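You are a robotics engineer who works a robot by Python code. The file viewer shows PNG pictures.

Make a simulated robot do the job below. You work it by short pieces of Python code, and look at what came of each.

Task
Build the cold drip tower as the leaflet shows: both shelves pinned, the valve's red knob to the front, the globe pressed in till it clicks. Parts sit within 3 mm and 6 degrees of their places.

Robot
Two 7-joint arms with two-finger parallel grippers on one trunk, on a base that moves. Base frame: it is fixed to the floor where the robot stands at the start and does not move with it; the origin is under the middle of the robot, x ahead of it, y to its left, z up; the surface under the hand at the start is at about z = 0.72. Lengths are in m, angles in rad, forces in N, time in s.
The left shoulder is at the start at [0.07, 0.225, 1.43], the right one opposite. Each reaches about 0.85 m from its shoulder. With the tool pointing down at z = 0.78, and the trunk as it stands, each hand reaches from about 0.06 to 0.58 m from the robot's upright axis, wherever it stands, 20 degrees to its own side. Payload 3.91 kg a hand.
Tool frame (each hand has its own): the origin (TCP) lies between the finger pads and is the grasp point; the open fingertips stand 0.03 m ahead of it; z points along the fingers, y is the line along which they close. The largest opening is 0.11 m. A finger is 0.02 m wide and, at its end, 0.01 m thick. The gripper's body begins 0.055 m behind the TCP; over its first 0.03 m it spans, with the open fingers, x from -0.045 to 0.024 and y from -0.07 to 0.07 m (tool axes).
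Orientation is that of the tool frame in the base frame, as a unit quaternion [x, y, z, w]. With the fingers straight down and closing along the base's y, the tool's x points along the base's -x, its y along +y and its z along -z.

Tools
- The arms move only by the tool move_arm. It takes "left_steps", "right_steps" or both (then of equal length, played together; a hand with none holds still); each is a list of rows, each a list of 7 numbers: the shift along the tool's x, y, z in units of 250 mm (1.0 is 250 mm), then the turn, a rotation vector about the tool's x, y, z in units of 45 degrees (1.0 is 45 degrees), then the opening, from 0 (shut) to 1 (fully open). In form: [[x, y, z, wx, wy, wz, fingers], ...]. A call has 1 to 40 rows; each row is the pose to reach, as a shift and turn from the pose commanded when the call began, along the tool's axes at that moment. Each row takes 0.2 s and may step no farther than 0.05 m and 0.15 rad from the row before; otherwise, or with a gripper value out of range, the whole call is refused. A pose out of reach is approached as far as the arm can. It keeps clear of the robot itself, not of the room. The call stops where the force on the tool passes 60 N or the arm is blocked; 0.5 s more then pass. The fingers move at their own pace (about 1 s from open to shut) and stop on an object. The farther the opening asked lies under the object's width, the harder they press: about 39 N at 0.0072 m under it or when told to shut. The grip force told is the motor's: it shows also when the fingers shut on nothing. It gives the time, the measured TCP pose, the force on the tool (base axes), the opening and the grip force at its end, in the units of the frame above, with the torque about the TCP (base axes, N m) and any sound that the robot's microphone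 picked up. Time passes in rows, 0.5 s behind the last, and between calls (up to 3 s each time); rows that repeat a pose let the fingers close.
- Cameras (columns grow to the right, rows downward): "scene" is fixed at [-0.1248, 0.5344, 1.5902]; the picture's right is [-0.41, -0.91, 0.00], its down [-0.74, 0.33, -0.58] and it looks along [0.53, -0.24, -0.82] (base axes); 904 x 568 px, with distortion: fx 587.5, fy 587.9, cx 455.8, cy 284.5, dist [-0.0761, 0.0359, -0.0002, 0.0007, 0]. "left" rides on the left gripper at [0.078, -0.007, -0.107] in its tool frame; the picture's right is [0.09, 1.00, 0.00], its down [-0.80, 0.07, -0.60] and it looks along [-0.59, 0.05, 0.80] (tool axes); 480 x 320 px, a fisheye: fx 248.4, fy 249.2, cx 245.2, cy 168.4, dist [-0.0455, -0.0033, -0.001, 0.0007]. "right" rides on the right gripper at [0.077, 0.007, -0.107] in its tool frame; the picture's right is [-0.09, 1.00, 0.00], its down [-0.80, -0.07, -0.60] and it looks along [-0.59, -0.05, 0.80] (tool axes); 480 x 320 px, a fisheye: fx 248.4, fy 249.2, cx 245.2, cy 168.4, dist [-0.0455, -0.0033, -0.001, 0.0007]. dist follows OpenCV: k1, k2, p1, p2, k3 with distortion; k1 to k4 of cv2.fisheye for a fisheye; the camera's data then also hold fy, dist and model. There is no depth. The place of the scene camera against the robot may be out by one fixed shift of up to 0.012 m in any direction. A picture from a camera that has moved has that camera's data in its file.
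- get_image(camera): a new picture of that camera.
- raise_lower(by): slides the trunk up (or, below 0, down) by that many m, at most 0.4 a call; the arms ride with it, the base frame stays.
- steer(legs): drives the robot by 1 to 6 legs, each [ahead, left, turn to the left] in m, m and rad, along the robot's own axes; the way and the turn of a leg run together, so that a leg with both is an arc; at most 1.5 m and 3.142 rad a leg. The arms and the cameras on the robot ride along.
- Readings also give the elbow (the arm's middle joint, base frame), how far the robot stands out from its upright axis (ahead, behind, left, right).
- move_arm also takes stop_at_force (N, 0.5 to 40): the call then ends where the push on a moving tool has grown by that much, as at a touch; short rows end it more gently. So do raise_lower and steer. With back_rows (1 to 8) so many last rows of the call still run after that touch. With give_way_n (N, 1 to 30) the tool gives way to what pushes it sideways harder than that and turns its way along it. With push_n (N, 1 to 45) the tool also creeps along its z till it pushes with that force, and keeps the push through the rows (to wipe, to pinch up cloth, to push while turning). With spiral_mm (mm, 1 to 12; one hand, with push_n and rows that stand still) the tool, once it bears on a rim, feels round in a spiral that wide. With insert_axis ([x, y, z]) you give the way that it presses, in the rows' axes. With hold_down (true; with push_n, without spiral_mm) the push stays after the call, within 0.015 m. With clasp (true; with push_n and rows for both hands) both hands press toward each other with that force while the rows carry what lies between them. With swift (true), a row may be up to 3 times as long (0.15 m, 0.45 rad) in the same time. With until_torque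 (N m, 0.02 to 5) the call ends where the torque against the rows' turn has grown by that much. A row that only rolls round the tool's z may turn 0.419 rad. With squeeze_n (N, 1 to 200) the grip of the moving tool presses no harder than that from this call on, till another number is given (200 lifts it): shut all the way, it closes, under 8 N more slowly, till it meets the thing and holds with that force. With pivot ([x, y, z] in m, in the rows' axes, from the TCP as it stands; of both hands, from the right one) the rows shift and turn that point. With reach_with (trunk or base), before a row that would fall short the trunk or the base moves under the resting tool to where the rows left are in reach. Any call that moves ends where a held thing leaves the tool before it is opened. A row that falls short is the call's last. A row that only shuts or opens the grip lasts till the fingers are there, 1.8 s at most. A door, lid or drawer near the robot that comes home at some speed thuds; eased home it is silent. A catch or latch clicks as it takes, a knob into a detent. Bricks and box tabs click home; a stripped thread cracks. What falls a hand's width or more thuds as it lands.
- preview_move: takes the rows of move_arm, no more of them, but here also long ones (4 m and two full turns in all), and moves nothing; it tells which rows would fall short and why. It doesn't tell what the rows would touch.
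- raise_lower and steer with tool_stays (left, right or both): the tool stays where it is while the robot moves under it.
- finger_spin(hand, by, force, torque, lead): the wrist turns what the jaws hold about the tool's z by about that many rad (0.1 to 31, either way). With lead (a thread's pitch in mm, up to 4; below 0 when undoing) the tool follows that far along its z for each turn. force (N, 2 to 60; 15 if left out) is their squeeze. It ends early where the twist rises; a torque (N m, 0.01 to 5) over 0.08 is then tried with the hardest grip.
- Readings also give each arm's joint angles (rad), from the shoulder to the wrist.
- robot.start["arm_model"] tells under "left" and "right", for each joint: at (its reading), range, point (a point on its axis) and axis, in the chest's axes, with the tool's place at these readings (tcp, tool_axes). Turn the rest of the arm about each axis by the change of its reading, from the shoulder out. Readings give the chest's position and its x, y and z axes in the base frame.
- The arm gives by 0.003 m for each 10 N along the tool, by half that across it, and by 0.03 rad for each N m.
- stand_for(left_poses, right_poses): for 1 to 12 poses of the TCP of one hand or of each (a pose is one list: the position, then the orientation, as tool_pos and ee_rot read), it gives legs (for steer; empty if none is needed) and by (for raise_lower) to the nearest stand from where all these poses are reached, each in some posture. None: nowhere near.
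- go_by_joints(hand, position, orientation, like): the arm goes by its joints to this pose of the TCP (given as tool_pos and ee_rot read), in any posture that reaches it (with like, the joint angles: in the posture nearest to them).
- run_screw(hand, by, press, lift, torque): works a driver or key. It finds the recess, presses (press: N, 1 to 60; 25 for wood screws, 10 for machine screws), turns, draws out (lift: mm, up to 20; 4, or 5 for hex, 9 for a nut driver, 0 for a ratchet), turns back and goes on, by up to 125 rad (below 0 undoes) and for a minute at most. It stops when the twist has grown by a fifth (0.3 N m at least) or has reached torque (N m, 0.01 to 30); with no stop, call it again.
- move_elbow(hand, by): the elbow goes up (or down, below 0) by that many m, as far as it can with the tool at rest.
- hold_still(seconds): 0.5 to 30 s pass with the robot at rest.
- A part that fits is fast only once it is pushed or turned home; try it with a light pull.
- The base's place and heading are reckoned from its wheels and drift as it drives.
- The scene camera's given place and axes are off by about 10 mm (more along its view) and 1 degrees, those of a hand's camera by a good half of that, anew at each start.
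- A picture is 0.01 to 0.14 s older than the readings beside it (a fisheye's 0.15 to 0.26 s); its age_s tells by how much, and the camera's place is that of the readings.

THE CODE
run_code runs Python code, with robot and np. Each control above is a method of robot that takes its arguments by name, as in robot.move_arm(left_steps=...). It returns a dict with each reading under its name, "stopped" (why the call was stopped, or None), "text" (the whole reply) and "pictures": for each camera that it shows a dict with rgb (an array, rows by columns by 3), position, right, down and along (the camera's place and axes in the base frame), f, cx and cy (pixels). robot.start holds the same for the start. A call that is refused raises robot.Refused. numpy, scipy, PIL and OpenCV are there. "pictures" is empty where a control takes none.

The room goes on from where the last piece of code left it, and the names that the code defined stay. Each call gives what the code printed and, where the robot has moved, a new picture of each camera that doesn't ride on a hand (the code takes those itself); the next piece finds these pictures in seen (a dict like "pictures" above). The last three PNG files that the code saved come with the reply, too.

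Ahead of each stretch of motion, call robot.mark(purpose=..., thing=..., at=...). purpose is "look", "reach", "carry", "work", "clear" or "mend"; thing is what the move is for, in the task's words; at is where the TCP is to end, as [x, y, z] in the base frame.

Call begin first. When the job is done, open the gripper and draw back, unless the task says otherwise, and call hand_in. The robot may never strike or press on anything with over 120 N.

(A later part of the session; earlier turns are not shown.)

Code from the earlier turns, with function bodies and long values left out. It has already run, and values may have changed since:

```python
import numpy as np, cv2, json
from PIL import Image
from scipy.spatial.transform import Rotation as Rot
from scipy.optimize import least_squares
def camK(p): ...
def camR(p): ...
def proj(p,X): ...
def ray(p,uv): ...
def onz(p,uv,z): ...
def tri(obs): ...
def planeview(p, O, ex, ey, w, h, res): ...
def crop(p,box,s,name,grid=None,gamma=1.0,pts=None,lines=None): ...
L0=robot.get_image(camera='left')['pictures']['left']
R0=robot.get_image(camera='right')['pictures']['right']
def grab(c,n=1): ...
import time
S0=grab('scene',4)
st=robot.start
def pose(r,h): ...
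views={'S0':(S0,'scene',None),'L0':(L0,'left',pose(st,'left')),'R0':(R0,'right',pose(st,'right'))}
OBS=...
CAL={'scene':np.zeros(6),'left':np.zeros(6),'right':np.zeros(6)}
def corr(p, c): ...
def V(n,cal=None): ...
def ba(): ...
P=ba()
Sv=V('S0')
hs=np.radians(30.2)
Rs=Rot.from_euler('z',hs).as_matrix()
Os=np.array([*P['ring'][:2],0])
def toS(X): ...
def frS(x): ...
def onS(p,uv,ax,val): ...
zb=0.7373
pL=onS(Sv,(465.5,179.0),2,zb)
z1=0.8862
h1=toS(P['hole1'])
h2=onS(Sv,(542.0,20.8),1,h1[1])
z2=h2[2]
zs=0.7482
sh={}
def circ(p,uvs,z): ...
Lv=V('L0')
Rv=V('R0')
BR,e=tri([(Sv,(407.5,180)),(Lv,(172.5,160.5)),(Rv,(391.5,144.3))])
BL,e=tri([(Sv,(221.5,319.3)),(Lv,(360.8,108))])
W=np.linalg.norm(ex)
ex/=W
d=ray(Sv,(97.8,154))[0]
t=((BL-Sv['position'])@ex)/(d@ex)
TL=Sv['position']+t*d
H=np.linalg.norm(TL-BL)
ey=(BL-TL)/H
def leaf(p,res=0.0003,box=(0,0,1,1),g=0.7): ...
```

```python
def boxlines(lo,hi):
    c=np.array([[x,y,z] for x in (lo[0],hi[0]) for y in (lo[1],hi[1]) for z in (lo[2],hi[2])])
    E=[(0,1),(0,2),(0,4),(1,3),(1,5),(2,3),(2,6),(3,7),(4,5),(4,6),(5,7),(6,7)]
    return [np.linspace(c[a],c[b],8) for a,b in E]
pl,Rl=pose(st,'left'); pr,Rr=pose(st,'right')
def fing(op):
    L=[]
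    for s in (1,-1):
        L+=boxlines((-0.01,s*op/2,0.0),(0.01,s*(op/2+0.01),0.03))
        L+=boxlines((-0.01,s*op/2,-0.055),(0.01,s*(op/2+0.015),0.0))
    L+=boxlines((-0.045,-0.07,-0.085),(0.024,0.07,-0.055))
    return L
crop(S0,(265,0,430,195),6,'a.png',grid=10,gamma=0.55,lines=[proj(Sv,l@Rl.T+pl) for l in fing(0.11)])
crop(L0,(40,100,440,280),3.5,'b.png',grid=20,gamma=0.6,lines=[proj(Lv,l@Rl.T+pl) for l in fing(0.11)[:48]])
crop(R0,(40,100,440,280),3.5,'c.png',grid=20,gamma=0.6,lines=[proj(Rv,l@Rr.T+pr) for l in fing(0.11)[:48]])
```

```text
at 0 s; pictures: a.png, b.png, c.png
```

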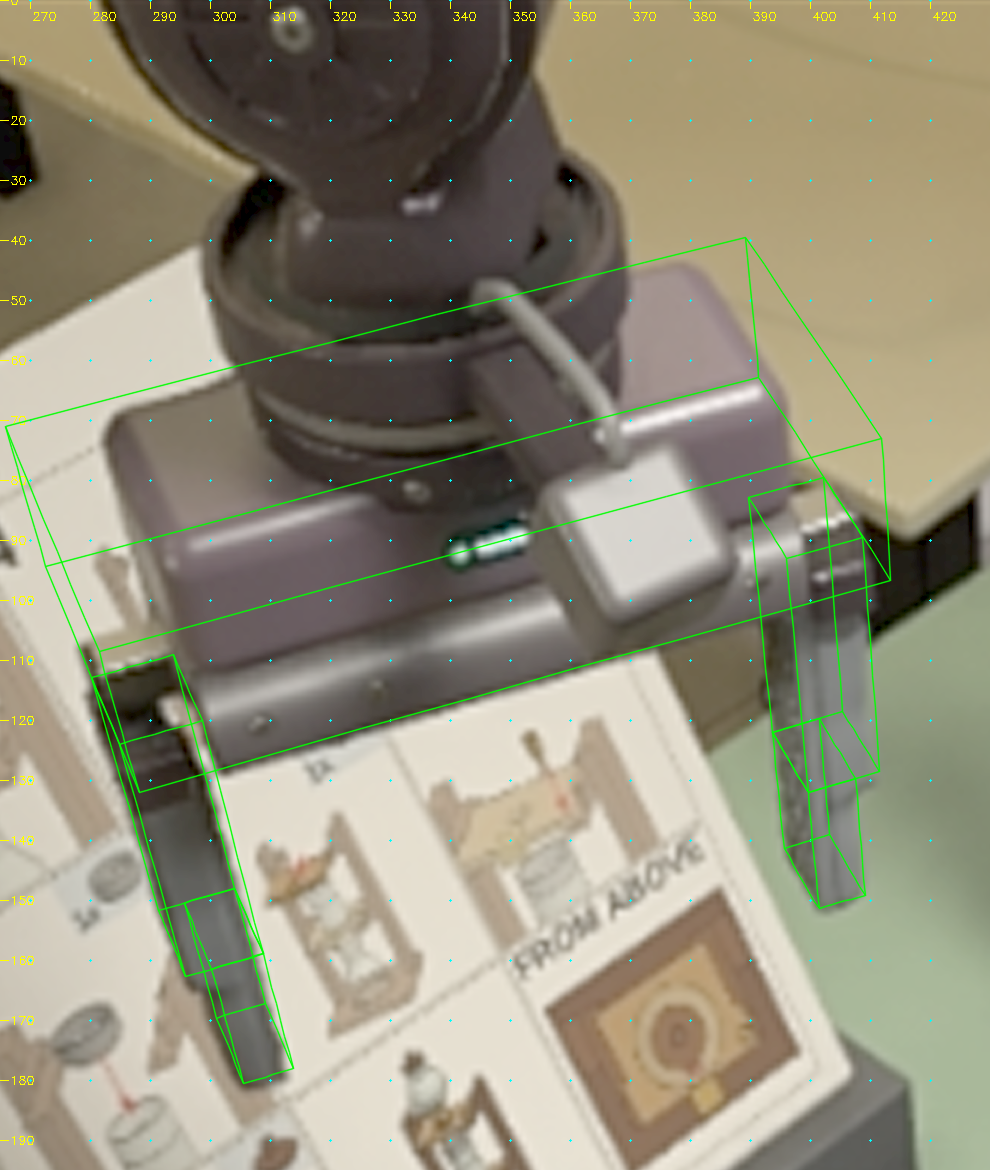

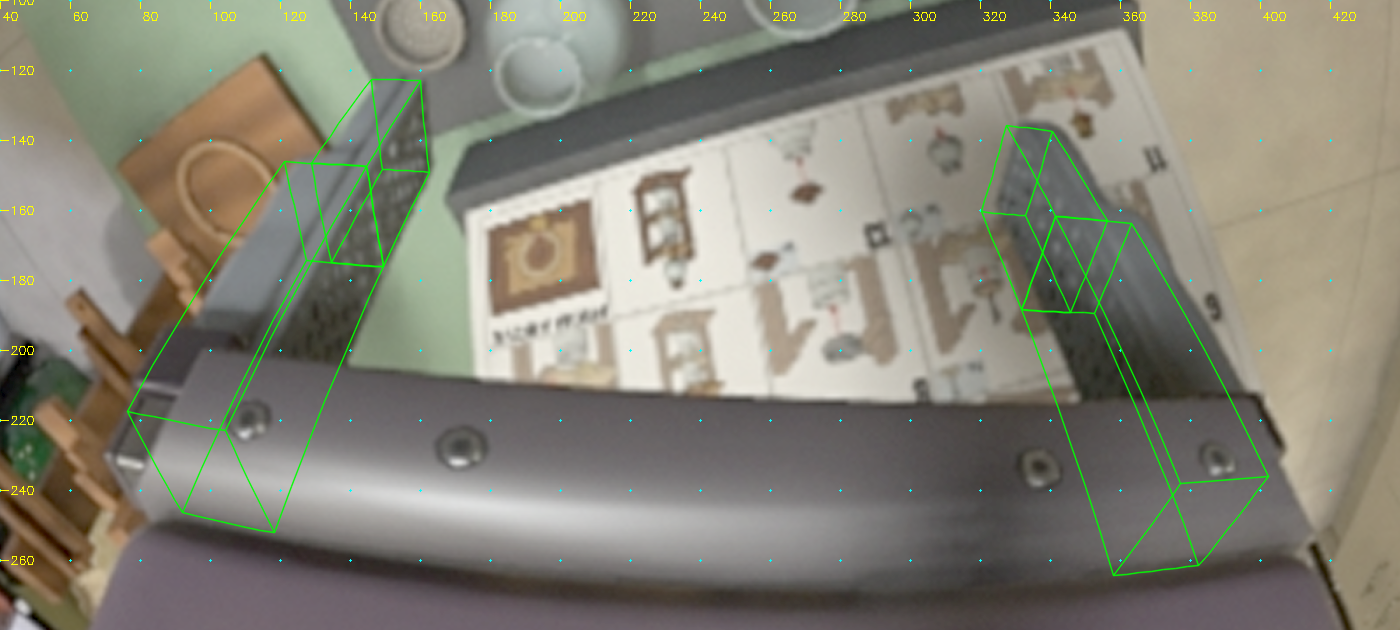

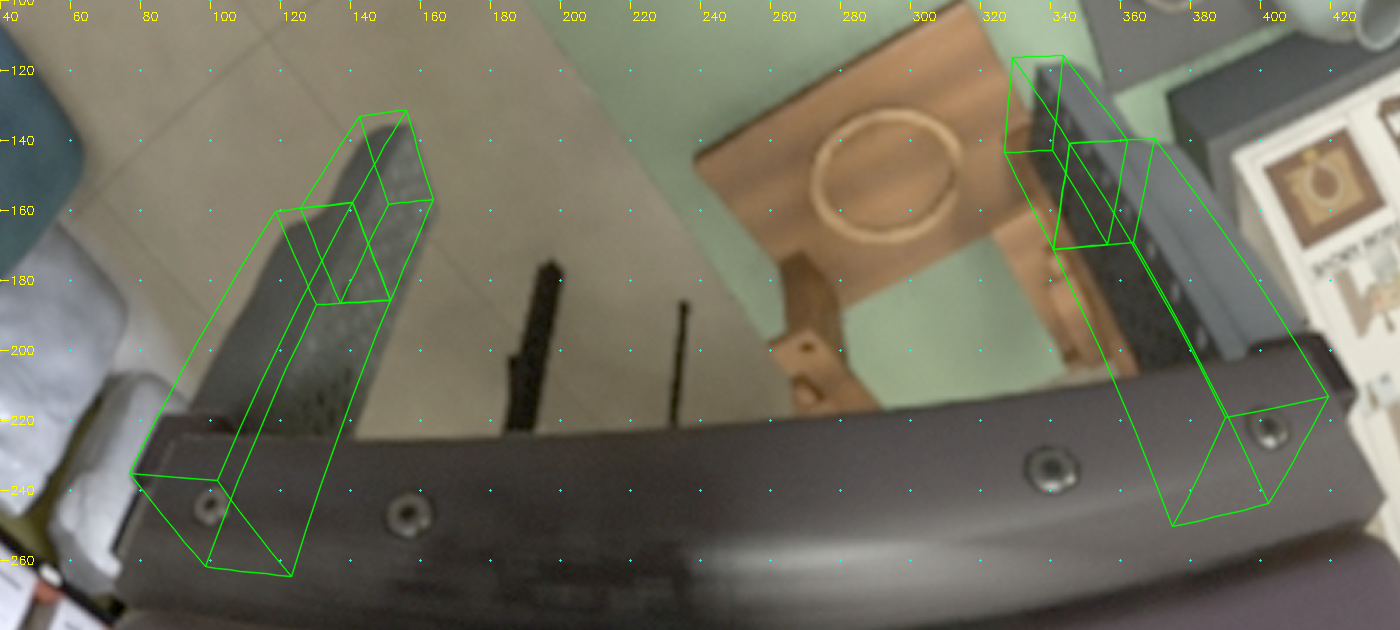

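```python
AM={h:{k:np.array(v) for k,v in st['arm_model'][h].items()} for h in ('left','right')}
def rodr(a,t):
    K=np.array([[0,-a[2],a[1]],[a[2],0,-a[0]],[-a[1],a[0],0]]); return np.eye(3)+np.sin(t)*K+(1-np.cos(t))*K@K
for h in AM:
    AM[h]['axis']=AM[h]['axis']/np.linalg.norm(AM[h]['axis'],axis=1,keepdims=True)
    u,s,vt=np.linalg.svd(AM[h]['tool_axes'].T); AM[h]['R0']=u@vt
def fk(h,q):
    m=AM[h]; R=np.eye(3); t=np.zeros(3); pts=[];axs=[]
    for i in range(7):
        pts.append(R@m['point'][i]+t); axs.append(R@m['axis'][i])
        Ri=rodr(m['axis'][i],q[i]-m['at'][i]); t=t+R@(m['point'][i]-Ri@m['point'][i]); R=R@Ri
    return R@m['tcp']+t,R@m['R0'],np.array(pts),np.array(axs)
def ik(h,p,R,q0,it=60,center=0.0):
    m=AM[h]; lo,hi=m['range'][:,0]+0.03,m['range'][:,1]-0.03; q=np.clip(np.array(q0,float),lo,hi); mid=(lo+hi)/2; half=(hi-lo)/2
    for i in range(it):
        x,Rx,pts,axs=fk(h,q); e=np.r_[p-x,0.3*Rot.from_matrix(R@Rx.T).as_rotvec()]
        J=np.r_[np.cross(axs,x-pts).T,0.3*axs.T]
        n=np.linalg.norm(e)
        if n<2e-4 and (center==0 or i>25): break
        if n>0.1: e*=0.1/n
        w=np.ones(7)
        for k in range(3):
            Jw=J*w; Jp=Jw.T@np.linalg.inv(Jw@Jw.T+1e-4*np.eye(6)); dq=Jp@e
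            if center and i<it-10:
                g=-center*((q-mid)/half)**5; dq=dq+w*(g-Jp@(Jw@g))
            bad=((q+dq<lo)&(q<=lo+1e-9))|((q+dq>hi)&(q>=hi-1e-9))
            if not bad.any(): break
            w[bad]=0
        q=np.clip(q+dq,lo,hi)
    x,Rx,pts,axs=fk(h,q); err=np.linalg.norm(np.r_[p-x,0.3*Rot.from_matrix(R@Rx.T).as_rotvec()])
    return q,err
def ori(head,tilt,roll=0):
    # fingers point along heading (deg), tilted down by tilt; roll=0: camera on top / far side
    h,t=np.radians(head),np.radians(tilt)
    z=np.array([np.cos(h)*np.cos(t),np.sin(h)*np.cos(t),-np.sin(t)]); x=np.array([np.cos(h)*np.sin(t),np.sin(h)*np.sin(t),np.cos(t)])
    return np.stack([x,np.cross(z,x),z],1)@Rot.from_euler('z',roll,degrees=True).as_matrix()
for h in AM:
    x,Rx,pts,axs=fk(h,np.zeros(7)); print(h,x,'\n',Rx,'\n',pts,'\n',axs)
print('legs',onz(Sv,(577,372),0),onz(Sv,(407,563),0),onz(Sv,(280,430),0))
print('table',onz(Sv,[(671,213),(385,515),(155,283)],0.7245))
```

```text
left [ 0.0681  0.2237 -0.8491] 
 [[-1.     -0.      0.0032]
 [-0.      1.      0.002 ]
 [-0.0032  0.002  -1.    ]] 
 [[ 0.0654  0.152   0.0007]
 [ 0.0654  0.222   0.0009]
 [ 0.0658  0.2222 -0.0891]
 [ 0.0863  0.2226 -0.2991]
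 [ 0.0673  0.2232 -0.5841]
 [ 0.0675  0.2233 -0.6591]
 [ 0.0676  0.2234 -0.7141]] 
 [[ 0.     -1.     -0.0021]
 [ 1.      0.      0.0032]
 [-0.0032 -0.0021  1.    ]
 [ 0.0001 -1.     -0.002 ]
 [ 1.      0.      0.0033]
 [ 0.0001 -1.     -0.0019]
 [-0.0032 -0.002   1.    ]]
right [ 0.0683 -0.2263 -0.8501] 
 [[-1.     -0.0001  0.0032]
 [-0.      1.      0.0021]
 [-0.0032  0.0021 -1.    ]] 
 [[ 0.0654 -0.158   0.0001]
 [ 0.0654 -0.228  -0.0001]
 [ 0.0657 -0.2278 -0.0901]
 [ 0.0864 -0.2274 -0.3001]
 [ 0.0674 -0.2268 -0.5851]
 [ 0.0676 -0.2266 -0.6601]
 [ 0.0678 -0.2265 -0.7151]] 
 [[ 0.     -1.     -0.0021]
 [-1.     -0.     -0.0032]
 [ 0.0031  0.0021 -1.    ]
 [ 0.     -1.     -0.0021]
 [-1.     -0.     -0.0031]
 [ 0.     -1.     -0.002 ]
 [ 0.0032  0.0021 -1.    ]]
legs [ 0.438  -0.1264  0.    ] [0.1515 0.535  0.    ] [0.6214 0.7352 0.    ]
table [[ 0.4015 -0.1742  0.7245]
 [ 0.0944  0.5416  0.7245]
 [ 0.6419  0.7855  0.7245]]
at 0 s; pictures: none, as the robot has not moved
```

```python
def chest(bx,by,bh,zc):
    Rb=Rot.from_euler('z',bh,degrees=True).as_matrix(); return np.array([bx,by,0])+Rb@np.array([0.003,0.004,zc]),Rb
SEED={'left':[[0.3,0.3,0.3,1.5,0,-0.8,0],[0.5,0.8,0.5,1.4,0,-0.8,0],[0.0,1.2,0.3,1.6,-0.8,-0.3,1.2],[0.6,0.3,-0.4,1.2,0,-0.8,0]],
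      'right':[[0.3,0.3,-0.3,1.5,0,-0.8,0],[0.5,0.8,-0.5,1.4,0,-0.8,0],[0.0,1.2,-0.3,1.6,0.8,-0.3,-1.2],[0.6,0.3,0.4,1.2,0,-0.8,0]]}
def reach(h,p,R,b,zc):
    c,Rb=chest(*b,zc); best=(-1,None)
    pc=(np.array(p)-c)@Rb; Rc=Rb.T@R
    w=pc-Rc[:,2]*0.19
    if np.linalg.norm(w-AM[h]['point'][1])>0.66: return best
    for s in SEED[h][:3]:
        q,e=ik(h,pc,Rc,s,it=45,center=0.15)
        if e<1e-3:
            m=np.min(np.minimum(q-AM[h]['range'][:,0],AM[h]['range'][:,1]-q))
            if m>best[0]: best=(m,q)
            if m>0.4: break
    return best
def G(p,head,tilt,off=0.015,roll=180):
    R=ori(head,tilt,roll); return np.array(p)-off*R[:,2],R
K={
'carafe_pick':G([0.400,0.589,0.82],35,30),'carafe_put':G(frS([0,0,0.832]),30,30),
'funnel_pick':G([0.313,0.568,0.758],35,45),'funnel_put':G(frS([0,0,0.858]),30,45),
'sh1_pick':G([0.18,0.486,0.745],23.5,50),'sh2_pick':G([0.238,0.345,0.745],23.5,50),
'shlo_put':G(frS([-0.056,0,0.892]),30,50),'shhi_put':G(frS([-0.056,0,1.036]),30,50),
'pinA_pick':G([0.347,0.186,0.76],35,45),'pinB_pick':G([0.322,0.246,0.76],35,45),
'pinlo_put':G(frS([-0.03,-0.056,0.906]),30,45),'pinhi_put':G(frS([-0.03,-0.056,1.05]),30,45),
'cyl_pick':G([0.455,0.4775,0.812],30,25),'cyl_put':G(frS([0,0,0.965]),30,25),
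'filt_pick':G([0.433,0.2155,0.787],30,90),'filt_put+':G(frS([0,0,0.97]),120,90),'filt_put-':G(frS([0,0,0.97]),-60,90),
'sieve_pick':G([0.524,0.255,0.743],30,90),
'valve_pick':G([0.4256,0.307,0.785],23,55),'valve_put':G(frS([0,0,1.075]),30,55),
'globe_pick':G([0.51,0.35,0.835],30,45),'globe_put':G(frS([0,0,1.175]),30,45),
'lid_pick':G([0.388,0.394,0.755],30,55),'lid_put':G(frS([0,0,1.2]),30,55),
}
t=time.time()
for b in [(0,0,0),(0.06,0.04,12),(0.05,0.08,20)]:
  print(b)
  for k,(p,R) in K.items():
    print(f'{k:12s}',' | '.join(' '.join(f'{reach(h,p,R,b,zc)[0]:5.2f}' for zc in (1.1,1.2,1.3,1.4)) for h in ('left','right')))
print(time.time()-t)
```

```text
(0, 0, 0)
carafe_pick   0.44  0.48  0.52  0.57 | -1.00 -1.00 -1.00 -1.00
carafe_put    0.45  0.58  0.35 -1.00 |  0.43  0.43  0.40 -1.00
funnel_pick   0.39  0.50  0.45  0.54 | -1.00 -1.00 -1.00 -1.00
funnel_put    0.36  0.51  0.51  0.24 |  0.29  0.38  0.37  0.18
sh1_pick      0.18  0.19  0.30  0.41 | -1.00 -1.00 -1.00 -1.00
sh2_pick     -1.00  0.03  0.19  0.40 | -1.00 -1.00 -1.00 -1.00
shlo_put      0.16  0.35  0.50  0.44 |  0.15  0.35  0.45  0.42
shhi_put     -1.00  0.08  0.26  0.43 |  0.12  0.09  0.27  0.42
pinA_pick     0.10  0.26  0.39  0.42 |  0.46  0.44  0.44  0.26
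pinB_pick     0.04  0.34  0.54  0.44 |  0.36  0.33  0.26  0.03
pinlo_put     0.28  0.43  0.39  0.16 |  0.24  0.42  0.43  0.44
pinhi_put     0.10  0.21  0.37  0.42 |  0.05  0.13  0.35  0.41
cyl_pick      0.32  0.53  0.52  0.51 | -1.00 -1.00 -1.00 -1.00
cyl_put       0.27  0.39  0.56  0.38 |  0.44  0.45  0.45  0.44
filt_pick    -1.00  0.12  0.40  0.52 | -1.00 -1.00 -1.00 -1.00
filt_put+    -1.00  0.08  0.20  0.18 | -1.00 -1.00 -1.00 -1.00
filt_put-     0.03  0.08  0.23  0.23 | -1.00 -1.00 -1.00 -1.00
sieve_pick    0.12  0.29  0.39  0.41 | -1.00 -1.00 -1.00 -1.00
valve_pick    0.15  0.37  0.57  0.52 | -1.00 -1.00 -1.00 -1.00
valve_put    -1.00  0.11  0.27  0.45 | -1.00  0.03  0.14  0.26
globe_pick    0.36  0.52  0.59  0.53 | -1.00 -1.00 -1.00 -1.00
globe_put     0.03  0.05  0.17  0.33 | -1.00 -1.00  0.10  0.27
lid_pick      0.23  0.42  0.51  0.50 | -1.00 -1.00 -1.00 -1.00
lid_put      -1.00  0.03  0.07  0.22 | -1.00 -1.00 -1.00  0.10
(0.06, 0.04, 12)
carafe_pick   0.28  0.50  0.51  0.52 | -1.00 -1.00 -1.00 -1.00
carafe_put    0.38  0.29  0.09 -1.00 |  0.57  0.64  0.62  0.54
funnel_pick   0.25  0.40  0.45  0.50 | -1.00 -1.00 -1.00 -1.00
funnel_put    0.32  0.33  0.25 -1.00 |  0.35  0.52  0.58  0.55
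sh1_pick      0.06  0.18  0.26  0.39 | -1.00 -1.00 -1.00 -1.00
sh2_pick     -1.00 -1.00  0.17  0.40 |  0.05  0.04 -1.00 -1.00
shlo_put      0.13  0.32  0.31  0.19 |  0.32  0.42  0.58  0.61
shhi_put     -1.00  0.06  0.23  0.32 | -1.00  0.23  0.30  0.51
pinA_pick     0.13  0.24  0.36  0.40 |  0.31  0.50  0.57  0.44
pinB_pick     0.08  0.30  0.48  0.41 |  0.40  0.39  0.40  0.31
pinlo_put     0.11  0.14  0.09 -1.00 |  0.24  0.41  0.60  0.63
pinhi_put    -1.00  0.09  0.13  0.13 |  0.08  0.29  0.23  0.55
cyl_pick      0.24  0.49  0.53  0.48 | -1.00 -1.00 -1.00 -1.00
cyl_put       0.22  0.33  0.30  0.11 |  0.43  0.51  0.65  0.63
filt_pick    -1.00  0.12  0.40  0.60 | -1.00  0.18  0.21  0.17
filt_put+    -1.00 -1.00 -1.00 -1.00 | -1.00 -1.00  0.20  0.27
filt_put-    -1.00 -1.00 -1.00 -1.00 | -1.00 -1.00  0.08  0.22
sieve_pick    0.07  0.28  0.36  0.45 |  0.04  0.05 -1.00 -1.00
valve_pick    0.13  0.36  0.61  0.52 |  0.32  0.33  0.25  0.08
valve_put    -1.00  0.09  0.23  0.26 | -1.00  0.13  0.33  0.39
globe_pick    0.30  0.46  0.59  0.50 |  0.26  0.27  0.21  0.04
globe_put    -1.00  0.03  0.14  0.29 | -1.00  0.10  0.27  0.29
lid_pick      0.15  0.36  0.57  0.51 |  0.08  0.06 -1.00 -1.00
lid_put      -1.00 -1.00  0.06  0.21 | -1.00 -1.00  0.08  0.26
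(0.05, 0.08, 20)
carafe_pick   0.28  0.51  0.55  0.51 | -1.00 -1.00 -1.00 -1.00
carafe_put    0.04 -1.00 -1.00 -1.00 |  0.45  0.65  0.71  0.65
funnel_pick   0.20  0.45  0.52  0.51 | -1.00 -1.00 -1.00 -1.00
funnel_put   -1.00 -1.00 -1.00 -1.00 |  0.19  0.56  0.66  0.66
sh1_pick     -1.00  0.17  0.30  0.44 | -1.00 -1.00 -1.00 -1.00
sh2_pick     -1.00  0.21  0.37  0.47 |  0.14  0.22  0.14 -1.00
shlo_put     -1.00 -1.00 -1.00 -1.00 |  0.27  0.23  0.60  0.69
shhi_put     -1.00 -1.00 -1.00 -1.00 | -1.00  0.17  0.29  0.51
pinA_pick     0.06  0.21  0.29  0.29 |  0.19  0.46  0.70  0.56
pinB_pick     0.16  0.28  0.42  0.44 |  0.29  0.47  0.54  0.42
pinlo_put    -1.00 -1.00 -1.00 -1.00 |  0.22  0.29  0.66  0.71
pinhi_put    -1.00 -1.00 -1.00 -1.00 | -1.00  0.23  0.04  0.60
cyl_pick      0.33  0.56  0.53  0.44 |  0.15  0.07 -1.00 -1.00
cyl_put       0.06  0.06 -1.00 -1.00 |  0.34  0.40  0.58  0.72
filt_pick    -1.00  0.14  0.35  0.45 | -1.00  0.13  0.36  0.34
filt_put+    -1.00 -1.00 -1.00 -1.00 | -1.00 -1.00  0.18  0.27
filt_put-    -1.00 -1.00 -1.00 -1.00 | -1.00 -1.00  0.22  0.27
sieve_pick    0.10  0.23  0.34 -1.00 |  0.07  0.23  0.23 -1.00
valve_pick    0.28  0.46  0.56  0.46 |  0.30  0.52  0.48  0.33
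valve_put    -1.00 -1.00 -1.00 -1.00 | -1.00  0.06  0.27  0.35
globe_pick    0.41  0.60  0.51  0.42 |  0.48  0.43  0.45  0.32
globe_put    -1.00 -1.00 -1.00 -1.00 | -1.00 -1.00  0.21  0.21
lid_pick      0.23  0.47  0.58  0.49 |  0.34  0.31  0.22 -1.00
lid_put      -1.00 -1.00 -1.00 -1.00 | -1.00 -1.00 -1.00  0.24
32.63574934005737
at 0 s; pictures: none, as the robot has not moved
```

```python
from scipy.spatial.transform import Slerp
ST={'r':st}; OPEN={'left':1.0,'right':1.0}; LOG=[]
def cur(h): return pose(ST['r'],h)
def show(r,hs=('left','right')):
    for h in hs:
        p,R=pose(r,h); z=R[:,2]
        print(h,'p',p,'S',toS(p),'head %.1f tilt %.1f'%(np.degrees(np.arctan2(z[1],z[0])),np.degrees(np.arcsin(-z[2]))),'yz %.3f'%R[2,1],'F',r[h+'_contact_force'],'T',r[h+'_torque'],'op',r[h+'_opening'],'g',r[h+'_grip_force'],'\n   q',r[h+'_joint angles'],'elb',r[h+'_elbow'])
    print('t',r['time_s'],'stopped',r['stopped'],'chest',r['chest position'],'base',r['robot x, y, heading'],{k:v for k,v in r.items() if k not in st and k!='text'})
def path(start,wps,op0,v=0.04,w=0.12,blend=0.03,acc=0.5):
    # wps: dicts p,R,op(optional),v(optional),b(optional blend at that point)
    Ps=[np.array(start[0])];Rl_=[start[1]];ops=[op0];vs=[v];bs=[0]
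    for q in wps:
        Ps.append(np.array(q['p'],float) if q.get('p') is not None else Ps[-1]);Rl_.append(q['R'] if q.get('R') is not None else Rl_[-1]);ops.append(q.get('op',ops[-1]));vs.append(q.get('v',v));bs.append(q.get('b',blend))
    n=len(Ps)-1; sl=Slerp(np.arange(n+1),Rot.from_matrix(np.array(Rl_))); Ps=np.array(Ps)
    T=np.linspace(0,n,n*400+1); X=np.stack([np.interp(T,np.arange(n+1),Ps[:,i]) for i in range(3)],1)
    Ls=np.linalg.norm(np.diff(Ps,axis=0),axis=1)
    for i in range(1,n):
        if bs[i]<=0 or Ls[i-1]<1e-6 or Ls[i]<1e-6: continue
        a=min(bs[i]/Ls[i-1],0.5); b=min(bs[i]/Ls[i],0.5); A=Ps[i]+(Ps[i-1]-Ps[i])*a; B=Ps[i]+(Ps[i+1]-Ps[i])*b
        m=(T>i-a)&(T<i+b); s=np.where(T[m]<i,0.5*(T[m]-i+a)/a,0.5+0.5*(T[m]-i)/b)[:,None]
        X[m]=(1-s)**2*A+2*s*(1-s)*Ps[i]+s**2*B
    RR=sl(T); ds=np.linalg.norm(np.diff(X,axis=0),axis=1); da=(RR[:-1].inv()*RR[1:]).magnitude()
    vv=np.array(vs)[np.minimum(np.floor(T[:-1]+1e-9).astype(int)+1,n)]
    dl=np.maximum(np.maximum(ds/v,da/w),1e-9); lim=np.minimum(1,dl/np.maximum(ds/vv,1e-12))
    sp=np.r_[0.15,lim[1:],0.12]
    for i in range(1,len(sp)): sp[i]=min(sp[i],np.sqrt(sp[i-1]**2+2*acc*dl[i-1]))
    for i in range(len(sp)-2,-1,-1): sp[i]=min(sp[i],np.sqrt(sp[i+1]**2+2*acc*0.7*dl[i]))
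    tt=np.r_[0,np.cumsum(dl/(0.5*(sp[1:]+sp[:-1])))]; N=max(1,int(np.ceil(tt[-1]-1e-6)))
    Tq=np.interp(np.arange(1,N+1)*tt[-1]/N,tt,T); Tq=np.clip(Tq,0,n)
    return [(np.array([np.interp(t,T,X[:,i]) for i in range(3)]),sl(t).as_matrix(),float(np.interp(t,np.arange(n+1),ops))) for t in Tq]
def torows(start,ps):
    p0,R0_=start
    return [[*map(float,(p-p0)@R0_/0.25),*map(float,Rot.from_matrix(R0_.T@R).as_rotvec()/(np.pi/4)),float(np.clip(o,0,1))] for p,R,o in ps]
def plan(h,wps,**k): return path(cur(h),wps,OPEN[h],**k)
def run(left=None,right=None,preview=False,quiet=False,**kw):
    d={k:list(v) for k,v in dict(left=left,right=right).items() if v is not None}
    N=max(len(v) for v in d.values())
    for h in d: d[h]+= [d[h][-1]]*(N-len(d[h]))
    args={h+'_steps':torows(cur(h),d[h]) for h in d}
    if preview:
        r=robot.preview_move(**args); print(N,'rows:',r['text']); return r
    r=robot.move_arm(**args,**kw); ST['r']=r; LOG.append(r)
    for h in d: OPEN[h]=d[h][-1][2]
    if not quiet: show(r,list(d))
    return r
def snap(name,cam,n=2):
    p=grab(cam,n); views[name]=(p,cam,None if cam=='scene' else cur(cam)); return V(name)
# ---- clearance model
ht=np.radians(23.4); Rt=Rot.from_euler('z',ht).as_matrix(); ZT=0.7255
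def Bx(O,R,lo,hi): lo,hi=np.array(lo,float),np.array(hi,float); return ('b',np.array(O)+R@((lo+hi)/2),R,(hi-lo)/2)
def Cy(c,r,z0,z1): return ('c',np.array(c[:2]),r,z0,z1)
def sdf(o,X):
    if o[0]=='b': q=np.abs((X-o[1])@o[2])-o[3]
    else: q=np.stack([np.linalg.norm(X[:,:2]-o[1],axis=1)-o[2],np.abs(X[:,2]-(o[3]+o[4])/2)-(o[4]-o[3])/2],1)
    return np.linalg.norm(np.maximum(q,0),axis=1)+np.minimum(q.max(1),0)
WORLD={}
def standmodel():
    WORLD['sbase']=[Bx(Os,Rs,(-0.073,-0.096,ZT),(0.085,0.096,0.7373)),Cy(Os,0.049,0.7373,0.7445)]
    WORLD['posts']=[Bx(Os,Rs,(0.02,0.072,0.73),(0.068,0.093,1.061)),Bx(Os,Rs,(0.02,-0.093,0.73),(0.068,-0.072,1.061))]
    for nm,z in (('rail1',Z1),('rail2',Z2)):
        L=[]
        for s in (1,-1):
            for u0,v0,za,zb_ in ((-0.04,0.0485,-0.008,0),(-0.018,0.0665,0,0.012),(-0.009,0.059,0.0115,0.017)):
                vv=sorted([s*v0,s*0.074]); L.append(Bx(Os,Rs,(u0,vv[0],z+za),(0.063,vv[1],z+zb_)))
        WORLD[nm]=L
Z1,Z2=0.8862,1.0306; standmodel()
WORLD['table']=[Bx([0,0,0],Rt,(0.30,-0.32,0.69),(0.91,0.465,ZT))]
Rlf=np.stack([ex,ey,np.cross(ex,ey)],1)
WORLD['leaflet']=[Bx(TL,Rlf,(0,0,-0.004),(W,H,0.01)),Bx([0,0,0],Rt,(0.675,0.0,ZT),(0.9,0.45,0.795))]
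PART={'carafe':[(0.0235,0.8,0.829),(0.032,0.78,0.80),(0.041,ZT,0.785)],'funnel':[(0.03,ZT,0.7665)],'cyl':[(0.0295,ZT,0.8295)],'globe':[(0.023,0.8,0.843),(0.034,ZT,0.82),(0.043,ZT,0.805)],
 'sieve':[(0.031,ZT,0.75)],'valve':[(0.0165,ZT,0.794),(0.036,0.75,0.78)],'ftop':[(0.006,ZT,0.795),(0.026,ZT,0.733)],'lid':[(0.027,ZT,0.746),(0.008,ZT,0.762)],'pinA':[(0.007,ZT,0.77)],'pinB':[(0.007,ZT,0.77)]}
for k,v in PART.items(): WORLD[k]=[Cy(P[k],*a) for a in v]
for k in ('sh1','sh2'): WORLD[k]=[Bx([*sh[k][4][:2],0],Rt,(-0.045,-0.066,ZT),(0.055,0.066,0.7485)),Bx([*sh[k][4][:2],0],Rt,(-0.068,-0.013,ZT),(-0.045,0.013,0.756))]
WORLD['oring']=[Cy(onz(Sv,(364,350.5),0.731),0.031,ZT,0.732)]
def boxpts(lo,hi,d=0.005):
    g=[np.linspace(a,b,max(2,int(np.ceil((b-a)/d))+1)) for a,b in zip(lo,hi)]
    X=np.stack(np.meshgrid(*g,indexing='ij'),-1); m=np.ones(X.shape[:3],bool); m[1:-1,1:-1,1:-1]=False; return X[m]
def cylpts(r,z0,z1,n=24,d=0.008):
    a=np.linspace(0,2*np.pi,n,endpoint=False); return np.array([[r*np.cos(t),r*np.sin(t),z] for t in a for z in np.linspace(z0,z1,max(2,int((z1-z0)/d)+1))])
BODY=np.r_[boxpts((-0.045,-0.06,-0.103),(0.026,0.06,-0.055)),cylpts(0.038,-0.15,-0.10),cylpts(0.05,-0.235,-0.15),boxpts((0.058,-0.025,-0.135),(0.1,0.025,-0.095),0.008),boxpts((0.03,-0.01,-0.135),(0.06,0.01,-0.115),0.01)]
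def handpts(op):
    F=[]
    for s in (1,-1):
        F+= [boxpts((-0.01,op/2,0),(0.01,op/2+0.01,0.03))*[1,s,1],boxpts((-0.01,op/2,-0.075),(0.01,op/2+0.015,0.0))*[1,s,1]]
    return np.concatenate(F)
def clear(ps,skip=(),held=None,op=None,top=5,heldskip=()):
    res={}
    for i,(p,R,o) in enumerate(ps):
        sets={'body':BODY,'fing':handpts(op if op is not None else o*0.11)}
        if held is not None: sets['held']=held
        for sn,Xl in sets.items():
            X=Xl@R.T+p
            for k,L in WORLD.items():
                if k in skip or (sn=='held' and k in heldskip): continue
                d=min(sdf(o_,X).min() for o_ in L)
                if d<res.get((sn,k),(9,))[0]: res[(sn,k)]=(d,i)
    print('clear:',', '.join(f'{a}/{b} {d*1000:.0f}@{i}' for (a,b),(d,i) in sorted(res.items(),key=lambda t:t[1][0])[:top]))
for k,sk,op in [('carafe_pick','carafe',0.07),('carafe_put','',0.055),('funnel_pick','funnel',0.08),('funnel_put','',0.064),('cyl_pick','cyl',0.08),('cyl_put','',0.066),('filt_put+','',0.018),('filt_put-','',0.018),('pinlo_put','',0.02)]:
    print(k,reach('left',*K[k],(0,0,0),1.28)); clear([(*K[k],op/0.11)],skip=[sk])
```

```text
carafe_pick (np.float64(0.5078167417219746), array([-0.3663,  0.1064,  0.6884,  1.6389, -0.1829, -0.3381,  0.3199]))
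clear: body/funnel 39@0, body/sh1 40@0, fing/cyl 43@0, body/cyl 51@0, fing/leaflet 54@0
carafe_put (np.float64(0.4036110000147564), array([ 0.7461,  0.0022, -1.4049,  0.7959,  0.6879, -1.1208,  1.1638]))
clear: body/rail1 8@0, fing/rail1 12@0, fing/posts 35@0, body/posts 59@0, fing/sbase 71@0
funnel_pick (np.float64(0.435671701399291), array([-0.47  ,  0.0342,  0.7927,  1.6551, -0.369 , -0.4743,  0.3498]))
clear: body/sh1 9@0, fing/table 15@0, fing/oring 19@0, fing/sh1 21@0, fing/carafe 25@0
funnel_put (np.float64(0.5409525991975113), array([ 0.7798,  0.1395, -1.1553,  1.0615,  0.1032, -1.2887,  1.4313]))
clear: fing/rail1 1@0, body/rail1 22@0, fing/posts 30@0, body/posts 39@0, body/rail2 51@0
cyl_pick (np.float64(0.5209890048188914), array([-0.4071,  0.1196,  0.306 ,  1.6819,  0.1566, -0.2446,  0.2902]))
clear: body/sh2 19@0, body/lid 28@0, fing/carafe 35@0, fing/globe 40@0, body/table 42@0
cyl_put (np.float64(0.5081918570655866), array([ 1.0229,  0.2298, -1.5985,  1.2686,  0.5559, -1.4989,  1.307 ]))
clear: body/rail2 6@0, fing/rail2 25@0, fing/posts 29@0, fing/rail1 49@0, body/posts 65@0
filt_put+ (np.float64(0.19840564568934807), array([ 0.9462, -0.203 , -0.1597,  0.7988,  0.0805, -1.7628,  2.2728]))
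clear: body/rail2 10@0, body/posts 19@0, fing/rail2 38@0, fing/posts 62@0, fing/rail1 71@0
filt_put- (np.float64(0.21297632494784416), array([ 1.0023, -0.1885, -0.0065,  0.7053, -0.5636, -1.7455, -0.3272]))
clear: body/rail2 10@0, body/posts 19@0, fing/rail2 38@0, fing/posts 62@0, fing/rail1 71@0
pinlo_put (np.float64(0.4083858198383438), array([ 0.8855,  0.007 , -1.1604,  1.0049, -0.0683, -1.3967,  1.5819]))
clear: fing/rail1 1@0, body/rail2 30@0, fing/posts 32@0, fing/rail2 65@0, body/posts 68@0
at 0 s; pictures: none, as the robot has not moved
```

```python
robot.mark(purpose='reach',thing='carafe',at=[0.39,0.582,0.828])
r=robot.raise_lower(by=-0.14); ST['r']=r; show(r)
snap('S1','scene',2); snap('L1','left'); snap('R1','right')
preC=G([0.400,0.589,0.82],35,30,off=0.125)
waitR=(frS([-0.16,-0.21,0.96]),ori(72,40,180))
midR=(frS([-0.2,-0.07,0.96]),ori(40,40,180))
pl_=plan('left',[dict(p=preC[0],R=preC[1],op=0.75)]); pr_=plan('right',[dict(p=midR[0],R=midR[1],op=0.8)])
clear(pl_); clear(pr_); run(pl_,pr_,preview=True)
Image.fromarray(np.vstack([views['L1'][0]['rgb'],views['R1'][0]['rgb']])).resize((960,1280),Image.LANCZOS).save('a.png')
```

```text
left p [0.3954 0.4294 0.987 ] S [-0.0555  0.44    0.987 ] head -153.4 tilt 89.7 yz -0.002 F [0.5, -0.2, -0.5] T [-0.03, 0.01, 0.01] op 0.1099 g 0.1 
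   q [-0.538, 1.937, 0.18, 1.906, -1.105, 0.173, 2.079] elb [0.1438, 0.5053, 1.3757]
right p [ 0.4428 -0.0127  0.9494] S [-0.2369  0.0341  0.9494] head -90.0 tilt 89.9 yz -0.002 F [-0.4, 0.9, -0.2] T [-0.02, 0.01, 0.0] op 0.11 g 0.0 
   q [0.211, -0.119, -0.504, 1.77, -0.002, -2.011, 0.518] elb [0.151, -0.1786, 1.0031]
t 2.3 stopped None chest [0.0028, 0.0022, 1.2905] base [0.0014, -0.001, 0.002] {}
clear: fing/cyl 72@9, fing/carafe 78@9, body/sh1 87@11, fing/funnel 92@11, body/sh2 97@11
clear: body/rail2 129@0, fing/rail1 142@11, fing/rail2 148@11, body/rail1 177@0, fing/posts 184@11
12 rows: right hand would fall short: row 7, 8, 9, 10, 11, 12 (row 7: the arm would meet the robot's body; short by 0.006 m and 0.07 rad; another posture of the arm reaches the last pose; with reach_with the robot looks for a place from which the rows are in reach)
at 2 s; pictures: scene, a.png
```

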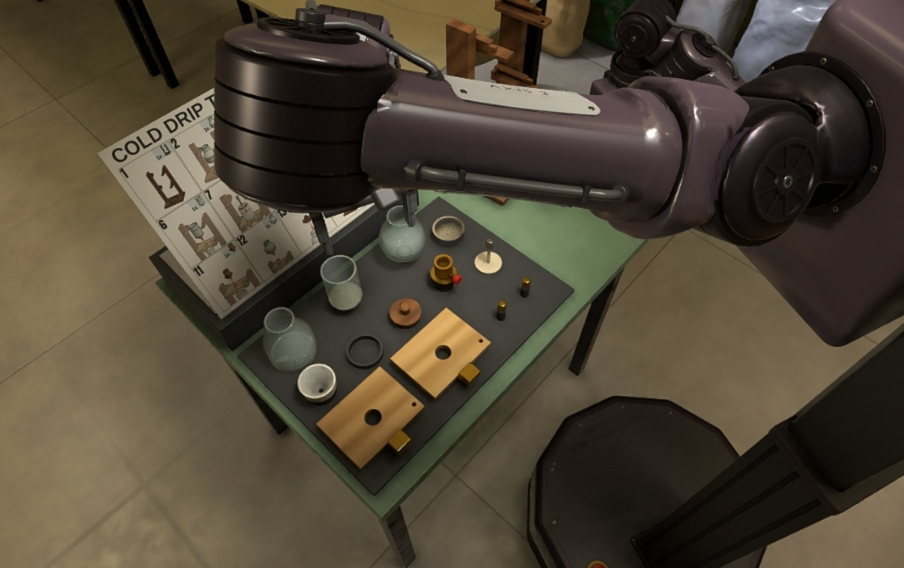

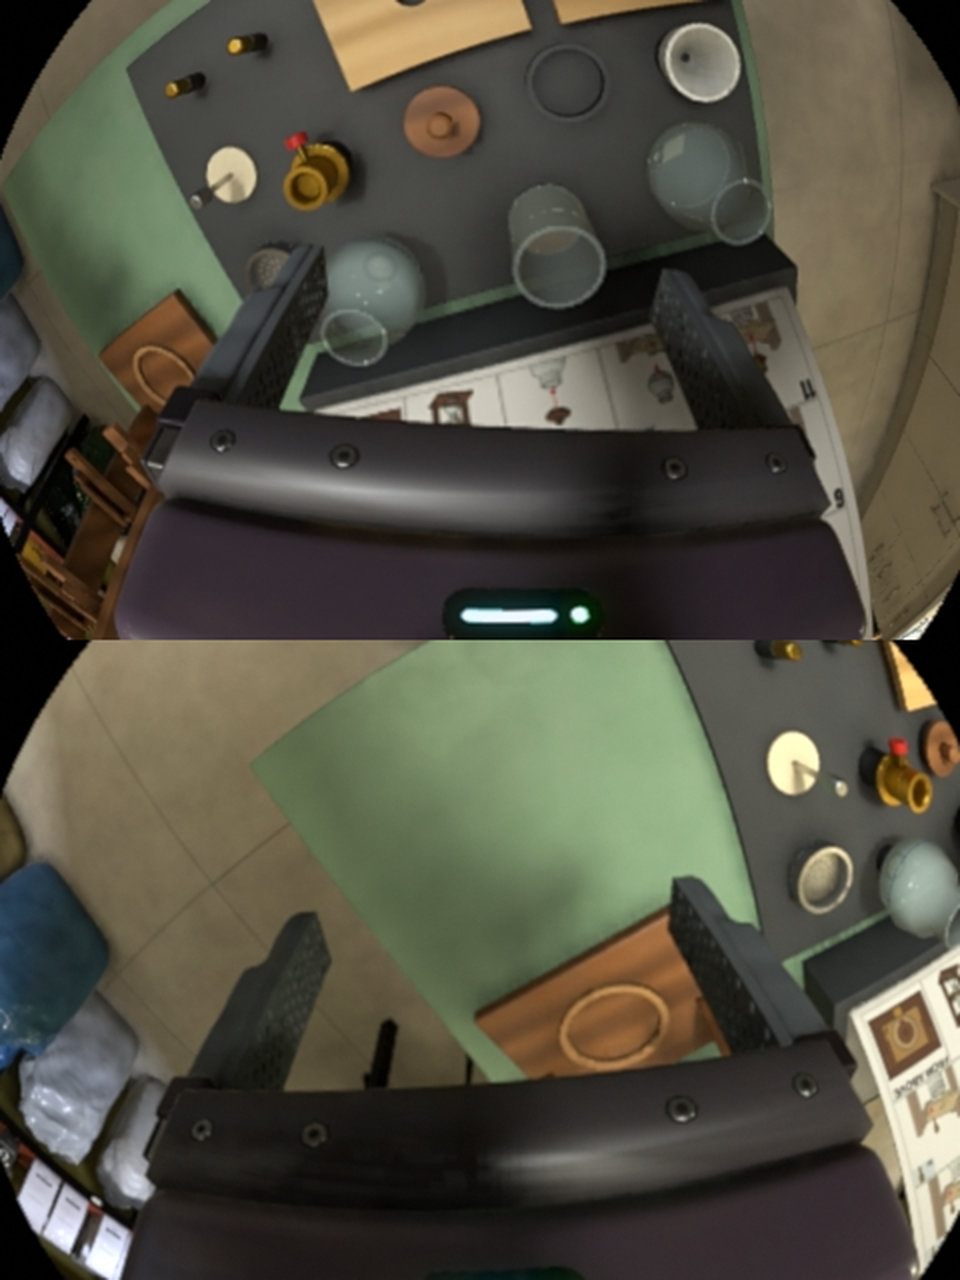

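```python
for nm,(p,R) in dict(mid=midR,wait=waitR,mid2=(frS([-0.17,-0.08,0.96]),ori(45,42,180)),mid3=(frS([-0.16,-0.1,0.95]),ori(50,42,180))).items():
    print(nm,p,reach('right',p,R,(0,0,0),1.29))
    pr_=plan('right',[dict(p=p,R=R,op=0.8)]); clear(pr_); run(None,pr_,preview=True)
```

```text
mid [ 0.5271 -0.0841  0.96  ] (np.float64(0.5087112719143991), array([ 0.0789,  0.24  , -0.1176,  1.8834, -0.9574, -0.7925,  0.5886]))
clear: body/rail2 129@0, fing/rail1 142@11, fing/rail2 148@11, body/rail1 177@0, fing/posts 184@11
12 rows: right hand would fall short: row 7, 8, 9, 10, 11, 12 (row 7: the arm would meet the robot's body; short by 0.006 m and 0.07 rad; another posture of the arm reaches the last pose; with reach_with the robot looks for a place from which the rows are in reach)
wait [ 0.6321 -0.185   0.96  ] (np.float64(0.22126981363258613), array([ 0.9397,  0.6058, -0.7557,  0.9239, -1.2448,  0.1708,  0.3347]))
clear: body/rail2 129@0, fing/rail1 147@8, fing/rail2 155@0, body/rail1 176@0, fing/posts 178@10
15 rows: right hand would fall short: row 1, 2, 3, 4, 5, 6, 7, 8, 9, 10, 11, 12, 13, 14, 15 (row 1: the arm would meet the robot's body; short by 0.008 m and 0.052 rad; another posture of the arm reaches the last pose; with reach_with the robot looks for a place from which the rows are in reach)
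mid2 [ 0.5581 -0.0777  0.96  ] (np.float64(0.4557568963770262), array([ 0.2916,  0.3714, -0.2746,  1.7253, -1.0103, -0.6702,  0.7207]))
clear: fing/rail1 117@11, fing/rail2 125@11, body/rail2 128@0, fing/posts 152@11, body/rail1 176@0
12 rows: right hand would fall short: row 1, 2, 3, 4, 5, 6, 7, 8, 9, 10, 11, 12 (row 1: the arm would meet the robot's body; short by 0.004 m and 0.035 rad; another posture of the arm reaches the last pose; with reach_with the robot looks for a place from which the rows are in reach)
mid3 [ 0.5768 -0.0899  0.95  ] (np.float64(0.42142657913053405), array([ 0.3855,  0.4216, -0.317 ,  1.5901, -1.0447, -0.532 ,  0.6725]))
clear: fing/rail1 109@11, body/rail2 128@0, fing/rail2 129@11, fing/posts 143@11, body/rail1 175@0
12 rows: right hand would fall short: row 1, 2, 3, 4, 5, 6, 7, 8, 9, 10, 11, 12 (row 1: the arm would meet the robot's body; short by 0.005 m and 0.035 rad; another posture of the arm reaches the last pose; with reach_with the robot looks for a place from which the rows are in reach)
at 2 s; pictures: scene
```

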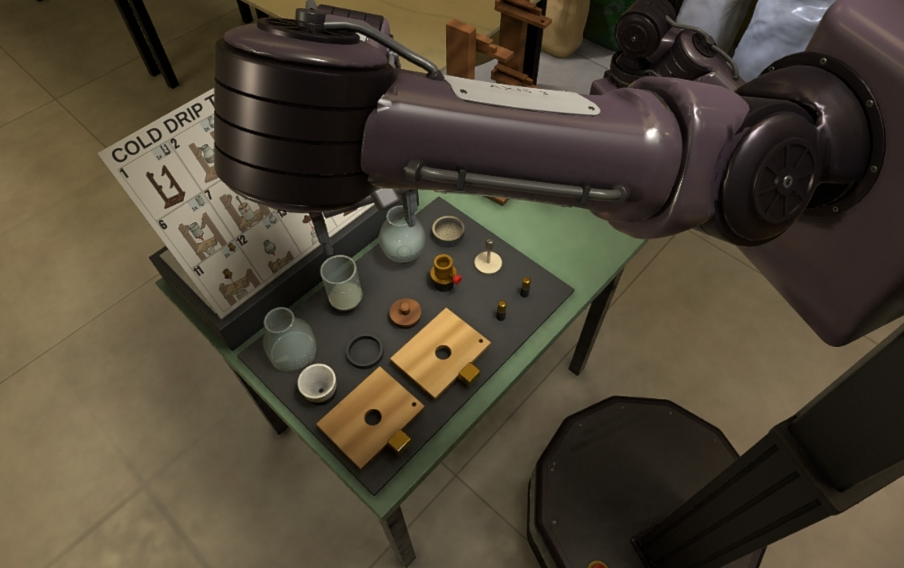

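```python
def chestnow(r=None):
    r=r or ST['r']; Rc=np.array(r['chest axes']).T; u,s,vt=np.linalg.svd(Rc); return np.array(r['chest position']),u@vt
def jpath(h,q0,q1,n=15):
    c,Rc=chestnow(); out=[]
    for t in np.linspace(0,1,n):
        x,R,pts,_=fk(h,np.array(q0)*(1-t)+np.array(q1)*t); out.append((c+Rc@x,Rc@R,OPEN[h]))
    return out
def iknow(h,p,R,seed,center=0.0):
    c,Rc=chestnow(); q,e=ik(h,(p-c)@Rc,Rc.T@R,seed,it=100,center=center); el=c+Rc@fk(h,q)[2][3]; return q,e,el
q1,e,el=iknow('right',*midR,[0.0,0.6,-0.4,1.85,-0.7,-0.8,0.2]); print(q1,e,el)
jp=jpath('right',ST['r']['right_joint angles'],q1); print(np.array([a[0] for a in jp])[::2]); clear(jp)
robot.mark(purpose='clear',thing='room in front of the stand',at=list(map(float,waitR[0])))
r=robot.go_by_joints(hand='right',position=list(map(float,midR[0])),orientation=list(map(float,Rot.from_matrix(midR[1]).as_quat())),like=list(map(float,q1))); ST['r']=r; show(r)
snap('R2','right',3)
pr_=plan('right',[dict(p=waitR[0],R=waitR[1],op=0.5)]); clear(pr_); run(None,pr_,preview=True)
def up(name,s=2.5,box=(0,0,480,260),fn='a.png',gamma=0.8,**k):
    a=crop(views[name][0],box,s,None,gamma=gamma,**k); Image.fromarray(a[::-1,::-1]).save(fn)
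up('R2')
```

```text
[ 0.1093  0.3332 -0.1999  1.8868 -0.9074 -0.7446  0.6627] 9.477809527719982e-06 [ 0.1188 -0.3202  1.0097]
[[ 0.4382 -0.0154  0.9499]
 [ 0.4722 -0.0361  0.9403]
 [ 0.5009 -0.053   0.9367]
 [ 0.523  -0.0657  0.9378]
 [ 0.5372 -0.0742  0.9419]
 [ 0.5428 -0.0793  0.9476]
 [ 0.5394 -0.0821  0.9539]
 [ 0.5271 -0.0841  0.96  ]]
clear: fing/rail1 119@8, body/rail2 126@3, fing/rail2 147@10, body/rail1 170@3, fing/posts 177@9
left p [0.3957 0.4295 0.9866] S [-0.0552  0.44    0.9866] head -153.4 tilt 89.7 yz -0.002 F [-0.1, -0.8, 0.6] T [0.01, -0.01, 0.01] op 0.1099 g 0.1 
   q [-0.539, 1.936, 0.178, 1.902, -1.103, 0.173, 2.075] elb [0.1421, 0.5029, 1.376]
right p [ 0.5286 -0.0841  0.9592] S [-0.1987 -0.0708  0.9592] head 40.0 tilt 40.3 yz 0.001 F [0.0, -0.3, 0.1] T [-0.01, -0.02, 0.0] op 0.11 g 0.0 
   q [0.099, 0.347, -0.199, 1.908, -0.915, -0.742, 0.682] elb [0.1178, -0.3271, 1.011]
t 5.2 stopped None chest [0.0035, 0.0016, 1.2897] base [0.0014, -0.001, 0.002] {}
clear: fing/rail1 141@1, fing/rail2 147@1, body/rail2 165@1, fing/posts 171@2, fing/table 207@0
7 rows: every row is in reach
at 5 s; pictures: scene, a.png
```

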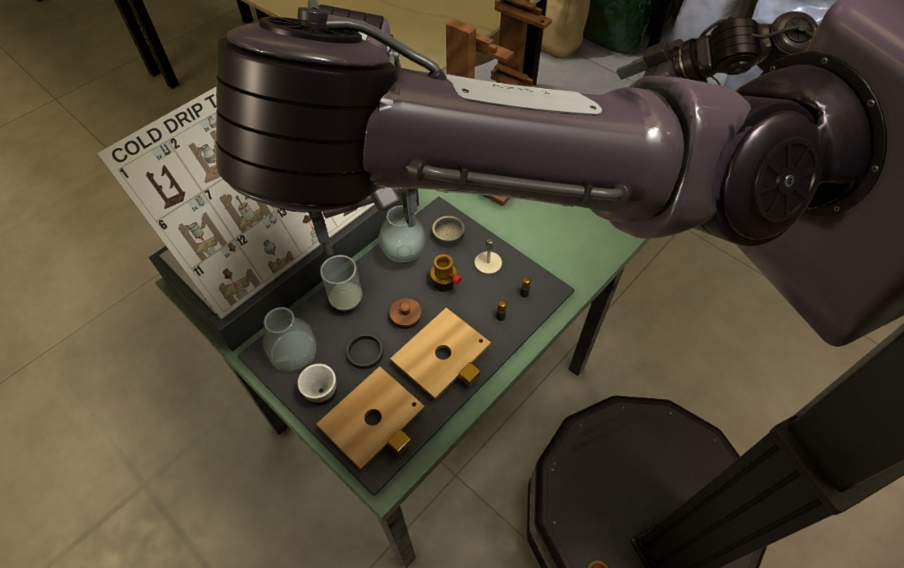

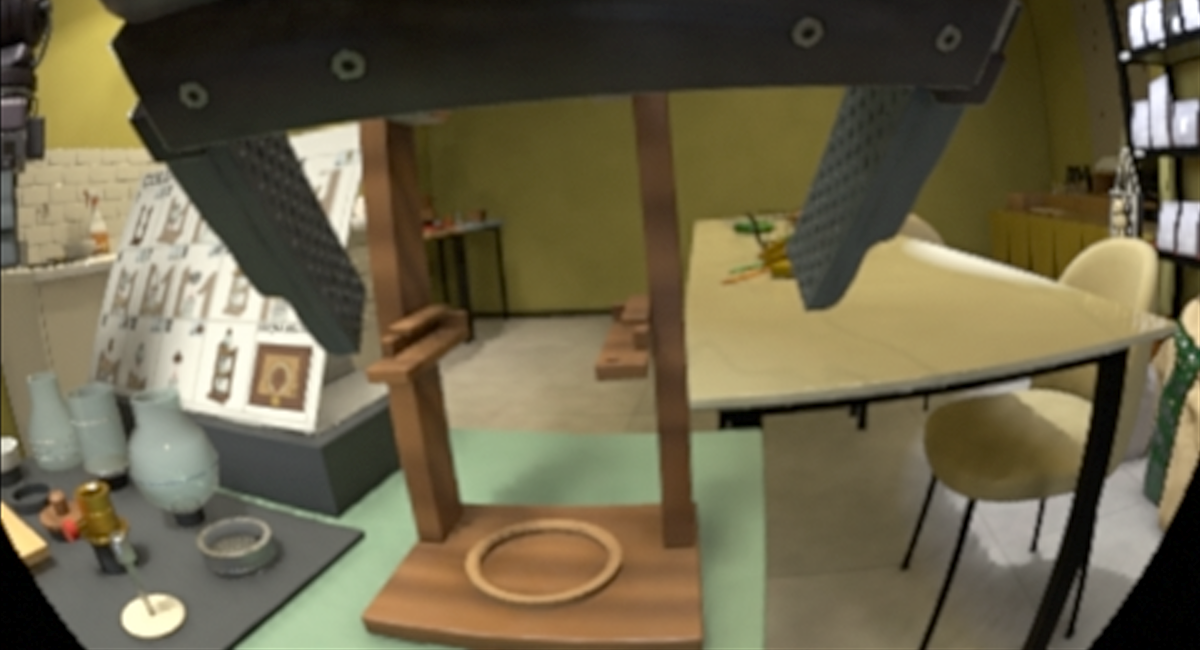

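```python
r=run(None,pr_)
snap('R3','right',3); up('R3',fn='b.png')
preC=G([0.400,0.589,0.82],35,30,off=0.125)
for seed in ([-0.6,0.2,0.7,1.9,-0.2,-0.3,0.3],[-0.8,0.5,0.2,1.9,0.1,-0.3,0.7],[-0.9,0.7,0.0,1.9,0.3,-0.3,0.9]):
    q1,e,el=iknow('left',*preC,seed); print(q1,e,el)
    jp=jpath('left',ST['r']['left_joint angles'],q1); print(np.array([a[0] for a in jp])[::2].round(3).tolist()); clear(jp)
```

```text
right p [ 0.6306 -0.1838  0.9607] S [-0.1607 -0.2082  0.9607] head 71.9 tilt 39.6 yz -0.004 F [-0.7, 1.2, -0.3] T [-0.01, 0.04, -0.01] op 0.0553 g 0.0 
   q [0.848, 0.543, -0.499, 0.93, -1.353, -0.009, 0.253] elb [0.2762, -0.376, 1.1297]
t 7.6 stopped None chest [0.0045, 0.0007, 1.292] base [0.0014, -0.001, 0.002] {"right joints allow a turn about the tool's z of": [2.793, -4.538]}
[-0.6903 -0.0271  0.6844  1.9989 -0.1756 -0.3422  0.4254] 2.006866445928494e-06 [-0.1095  0.2275  1.0513]
[[0.393, 0.427, 0.99], [0.419, 0.386, 0.965], [0.446, 0.364, 0.96], [0.467, 0.369, 0.965], [0.47, 0.4, 0.967], [0.448, 0.448, 0.955], [0.395, 0.496, 0.927], [0.311, 0.527, 0.883]]
clear: fing/carafe 59@13, fing/cyl 61@13, fing/globe 85@5, body/sh1 87@14, fing/funnel 92@14
[-0.9606  0.4174  0.4016  1.9978  0.2235 -0.3485  0.778 ] 8.596517964235088e-06 [-0.1419  0.3516  1.1224]
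[[0.393, 0.427, 0.99], [0.411, 0.388, 0.951], [0.43, 0.364, 0.93], [0.444, 0.361, 0.921], [0.447, 0.382, 0.917], [0.43, 0.423, 0.91], [0.386, 0.476, 0.898], [0.311, 0.527, 0.883]]
clear: fing/cyl 43@10, fing/carafe 47@12, fing/globe 59@6, body/sh1 87@14, fing/funnel 92@14
[-1.0791  0.6882  0.2786  1.9886  0.44   -0.3962  0.9732] 4.246682441657205e-05 [-0.1223  0.4176  1.1682]
[[0.393, 0.427, 0.99], [0.411, 0.392, 0.947], [0.427, 0.369, 0.92], [0.438, 0.365, 0.907], [0.439, 0.383, 0.899], [0.422, 0.421, 0.894], [0.381, 0.473, 0.888], [0.311, 0.527, 0.883]]
clear: fing/cyl 26@10, fing/carafe 42@12, fing/globe 53@9, body/sh1 88@14, body/cyl 88@8
at 8 s; pictures: scene, b.png
```

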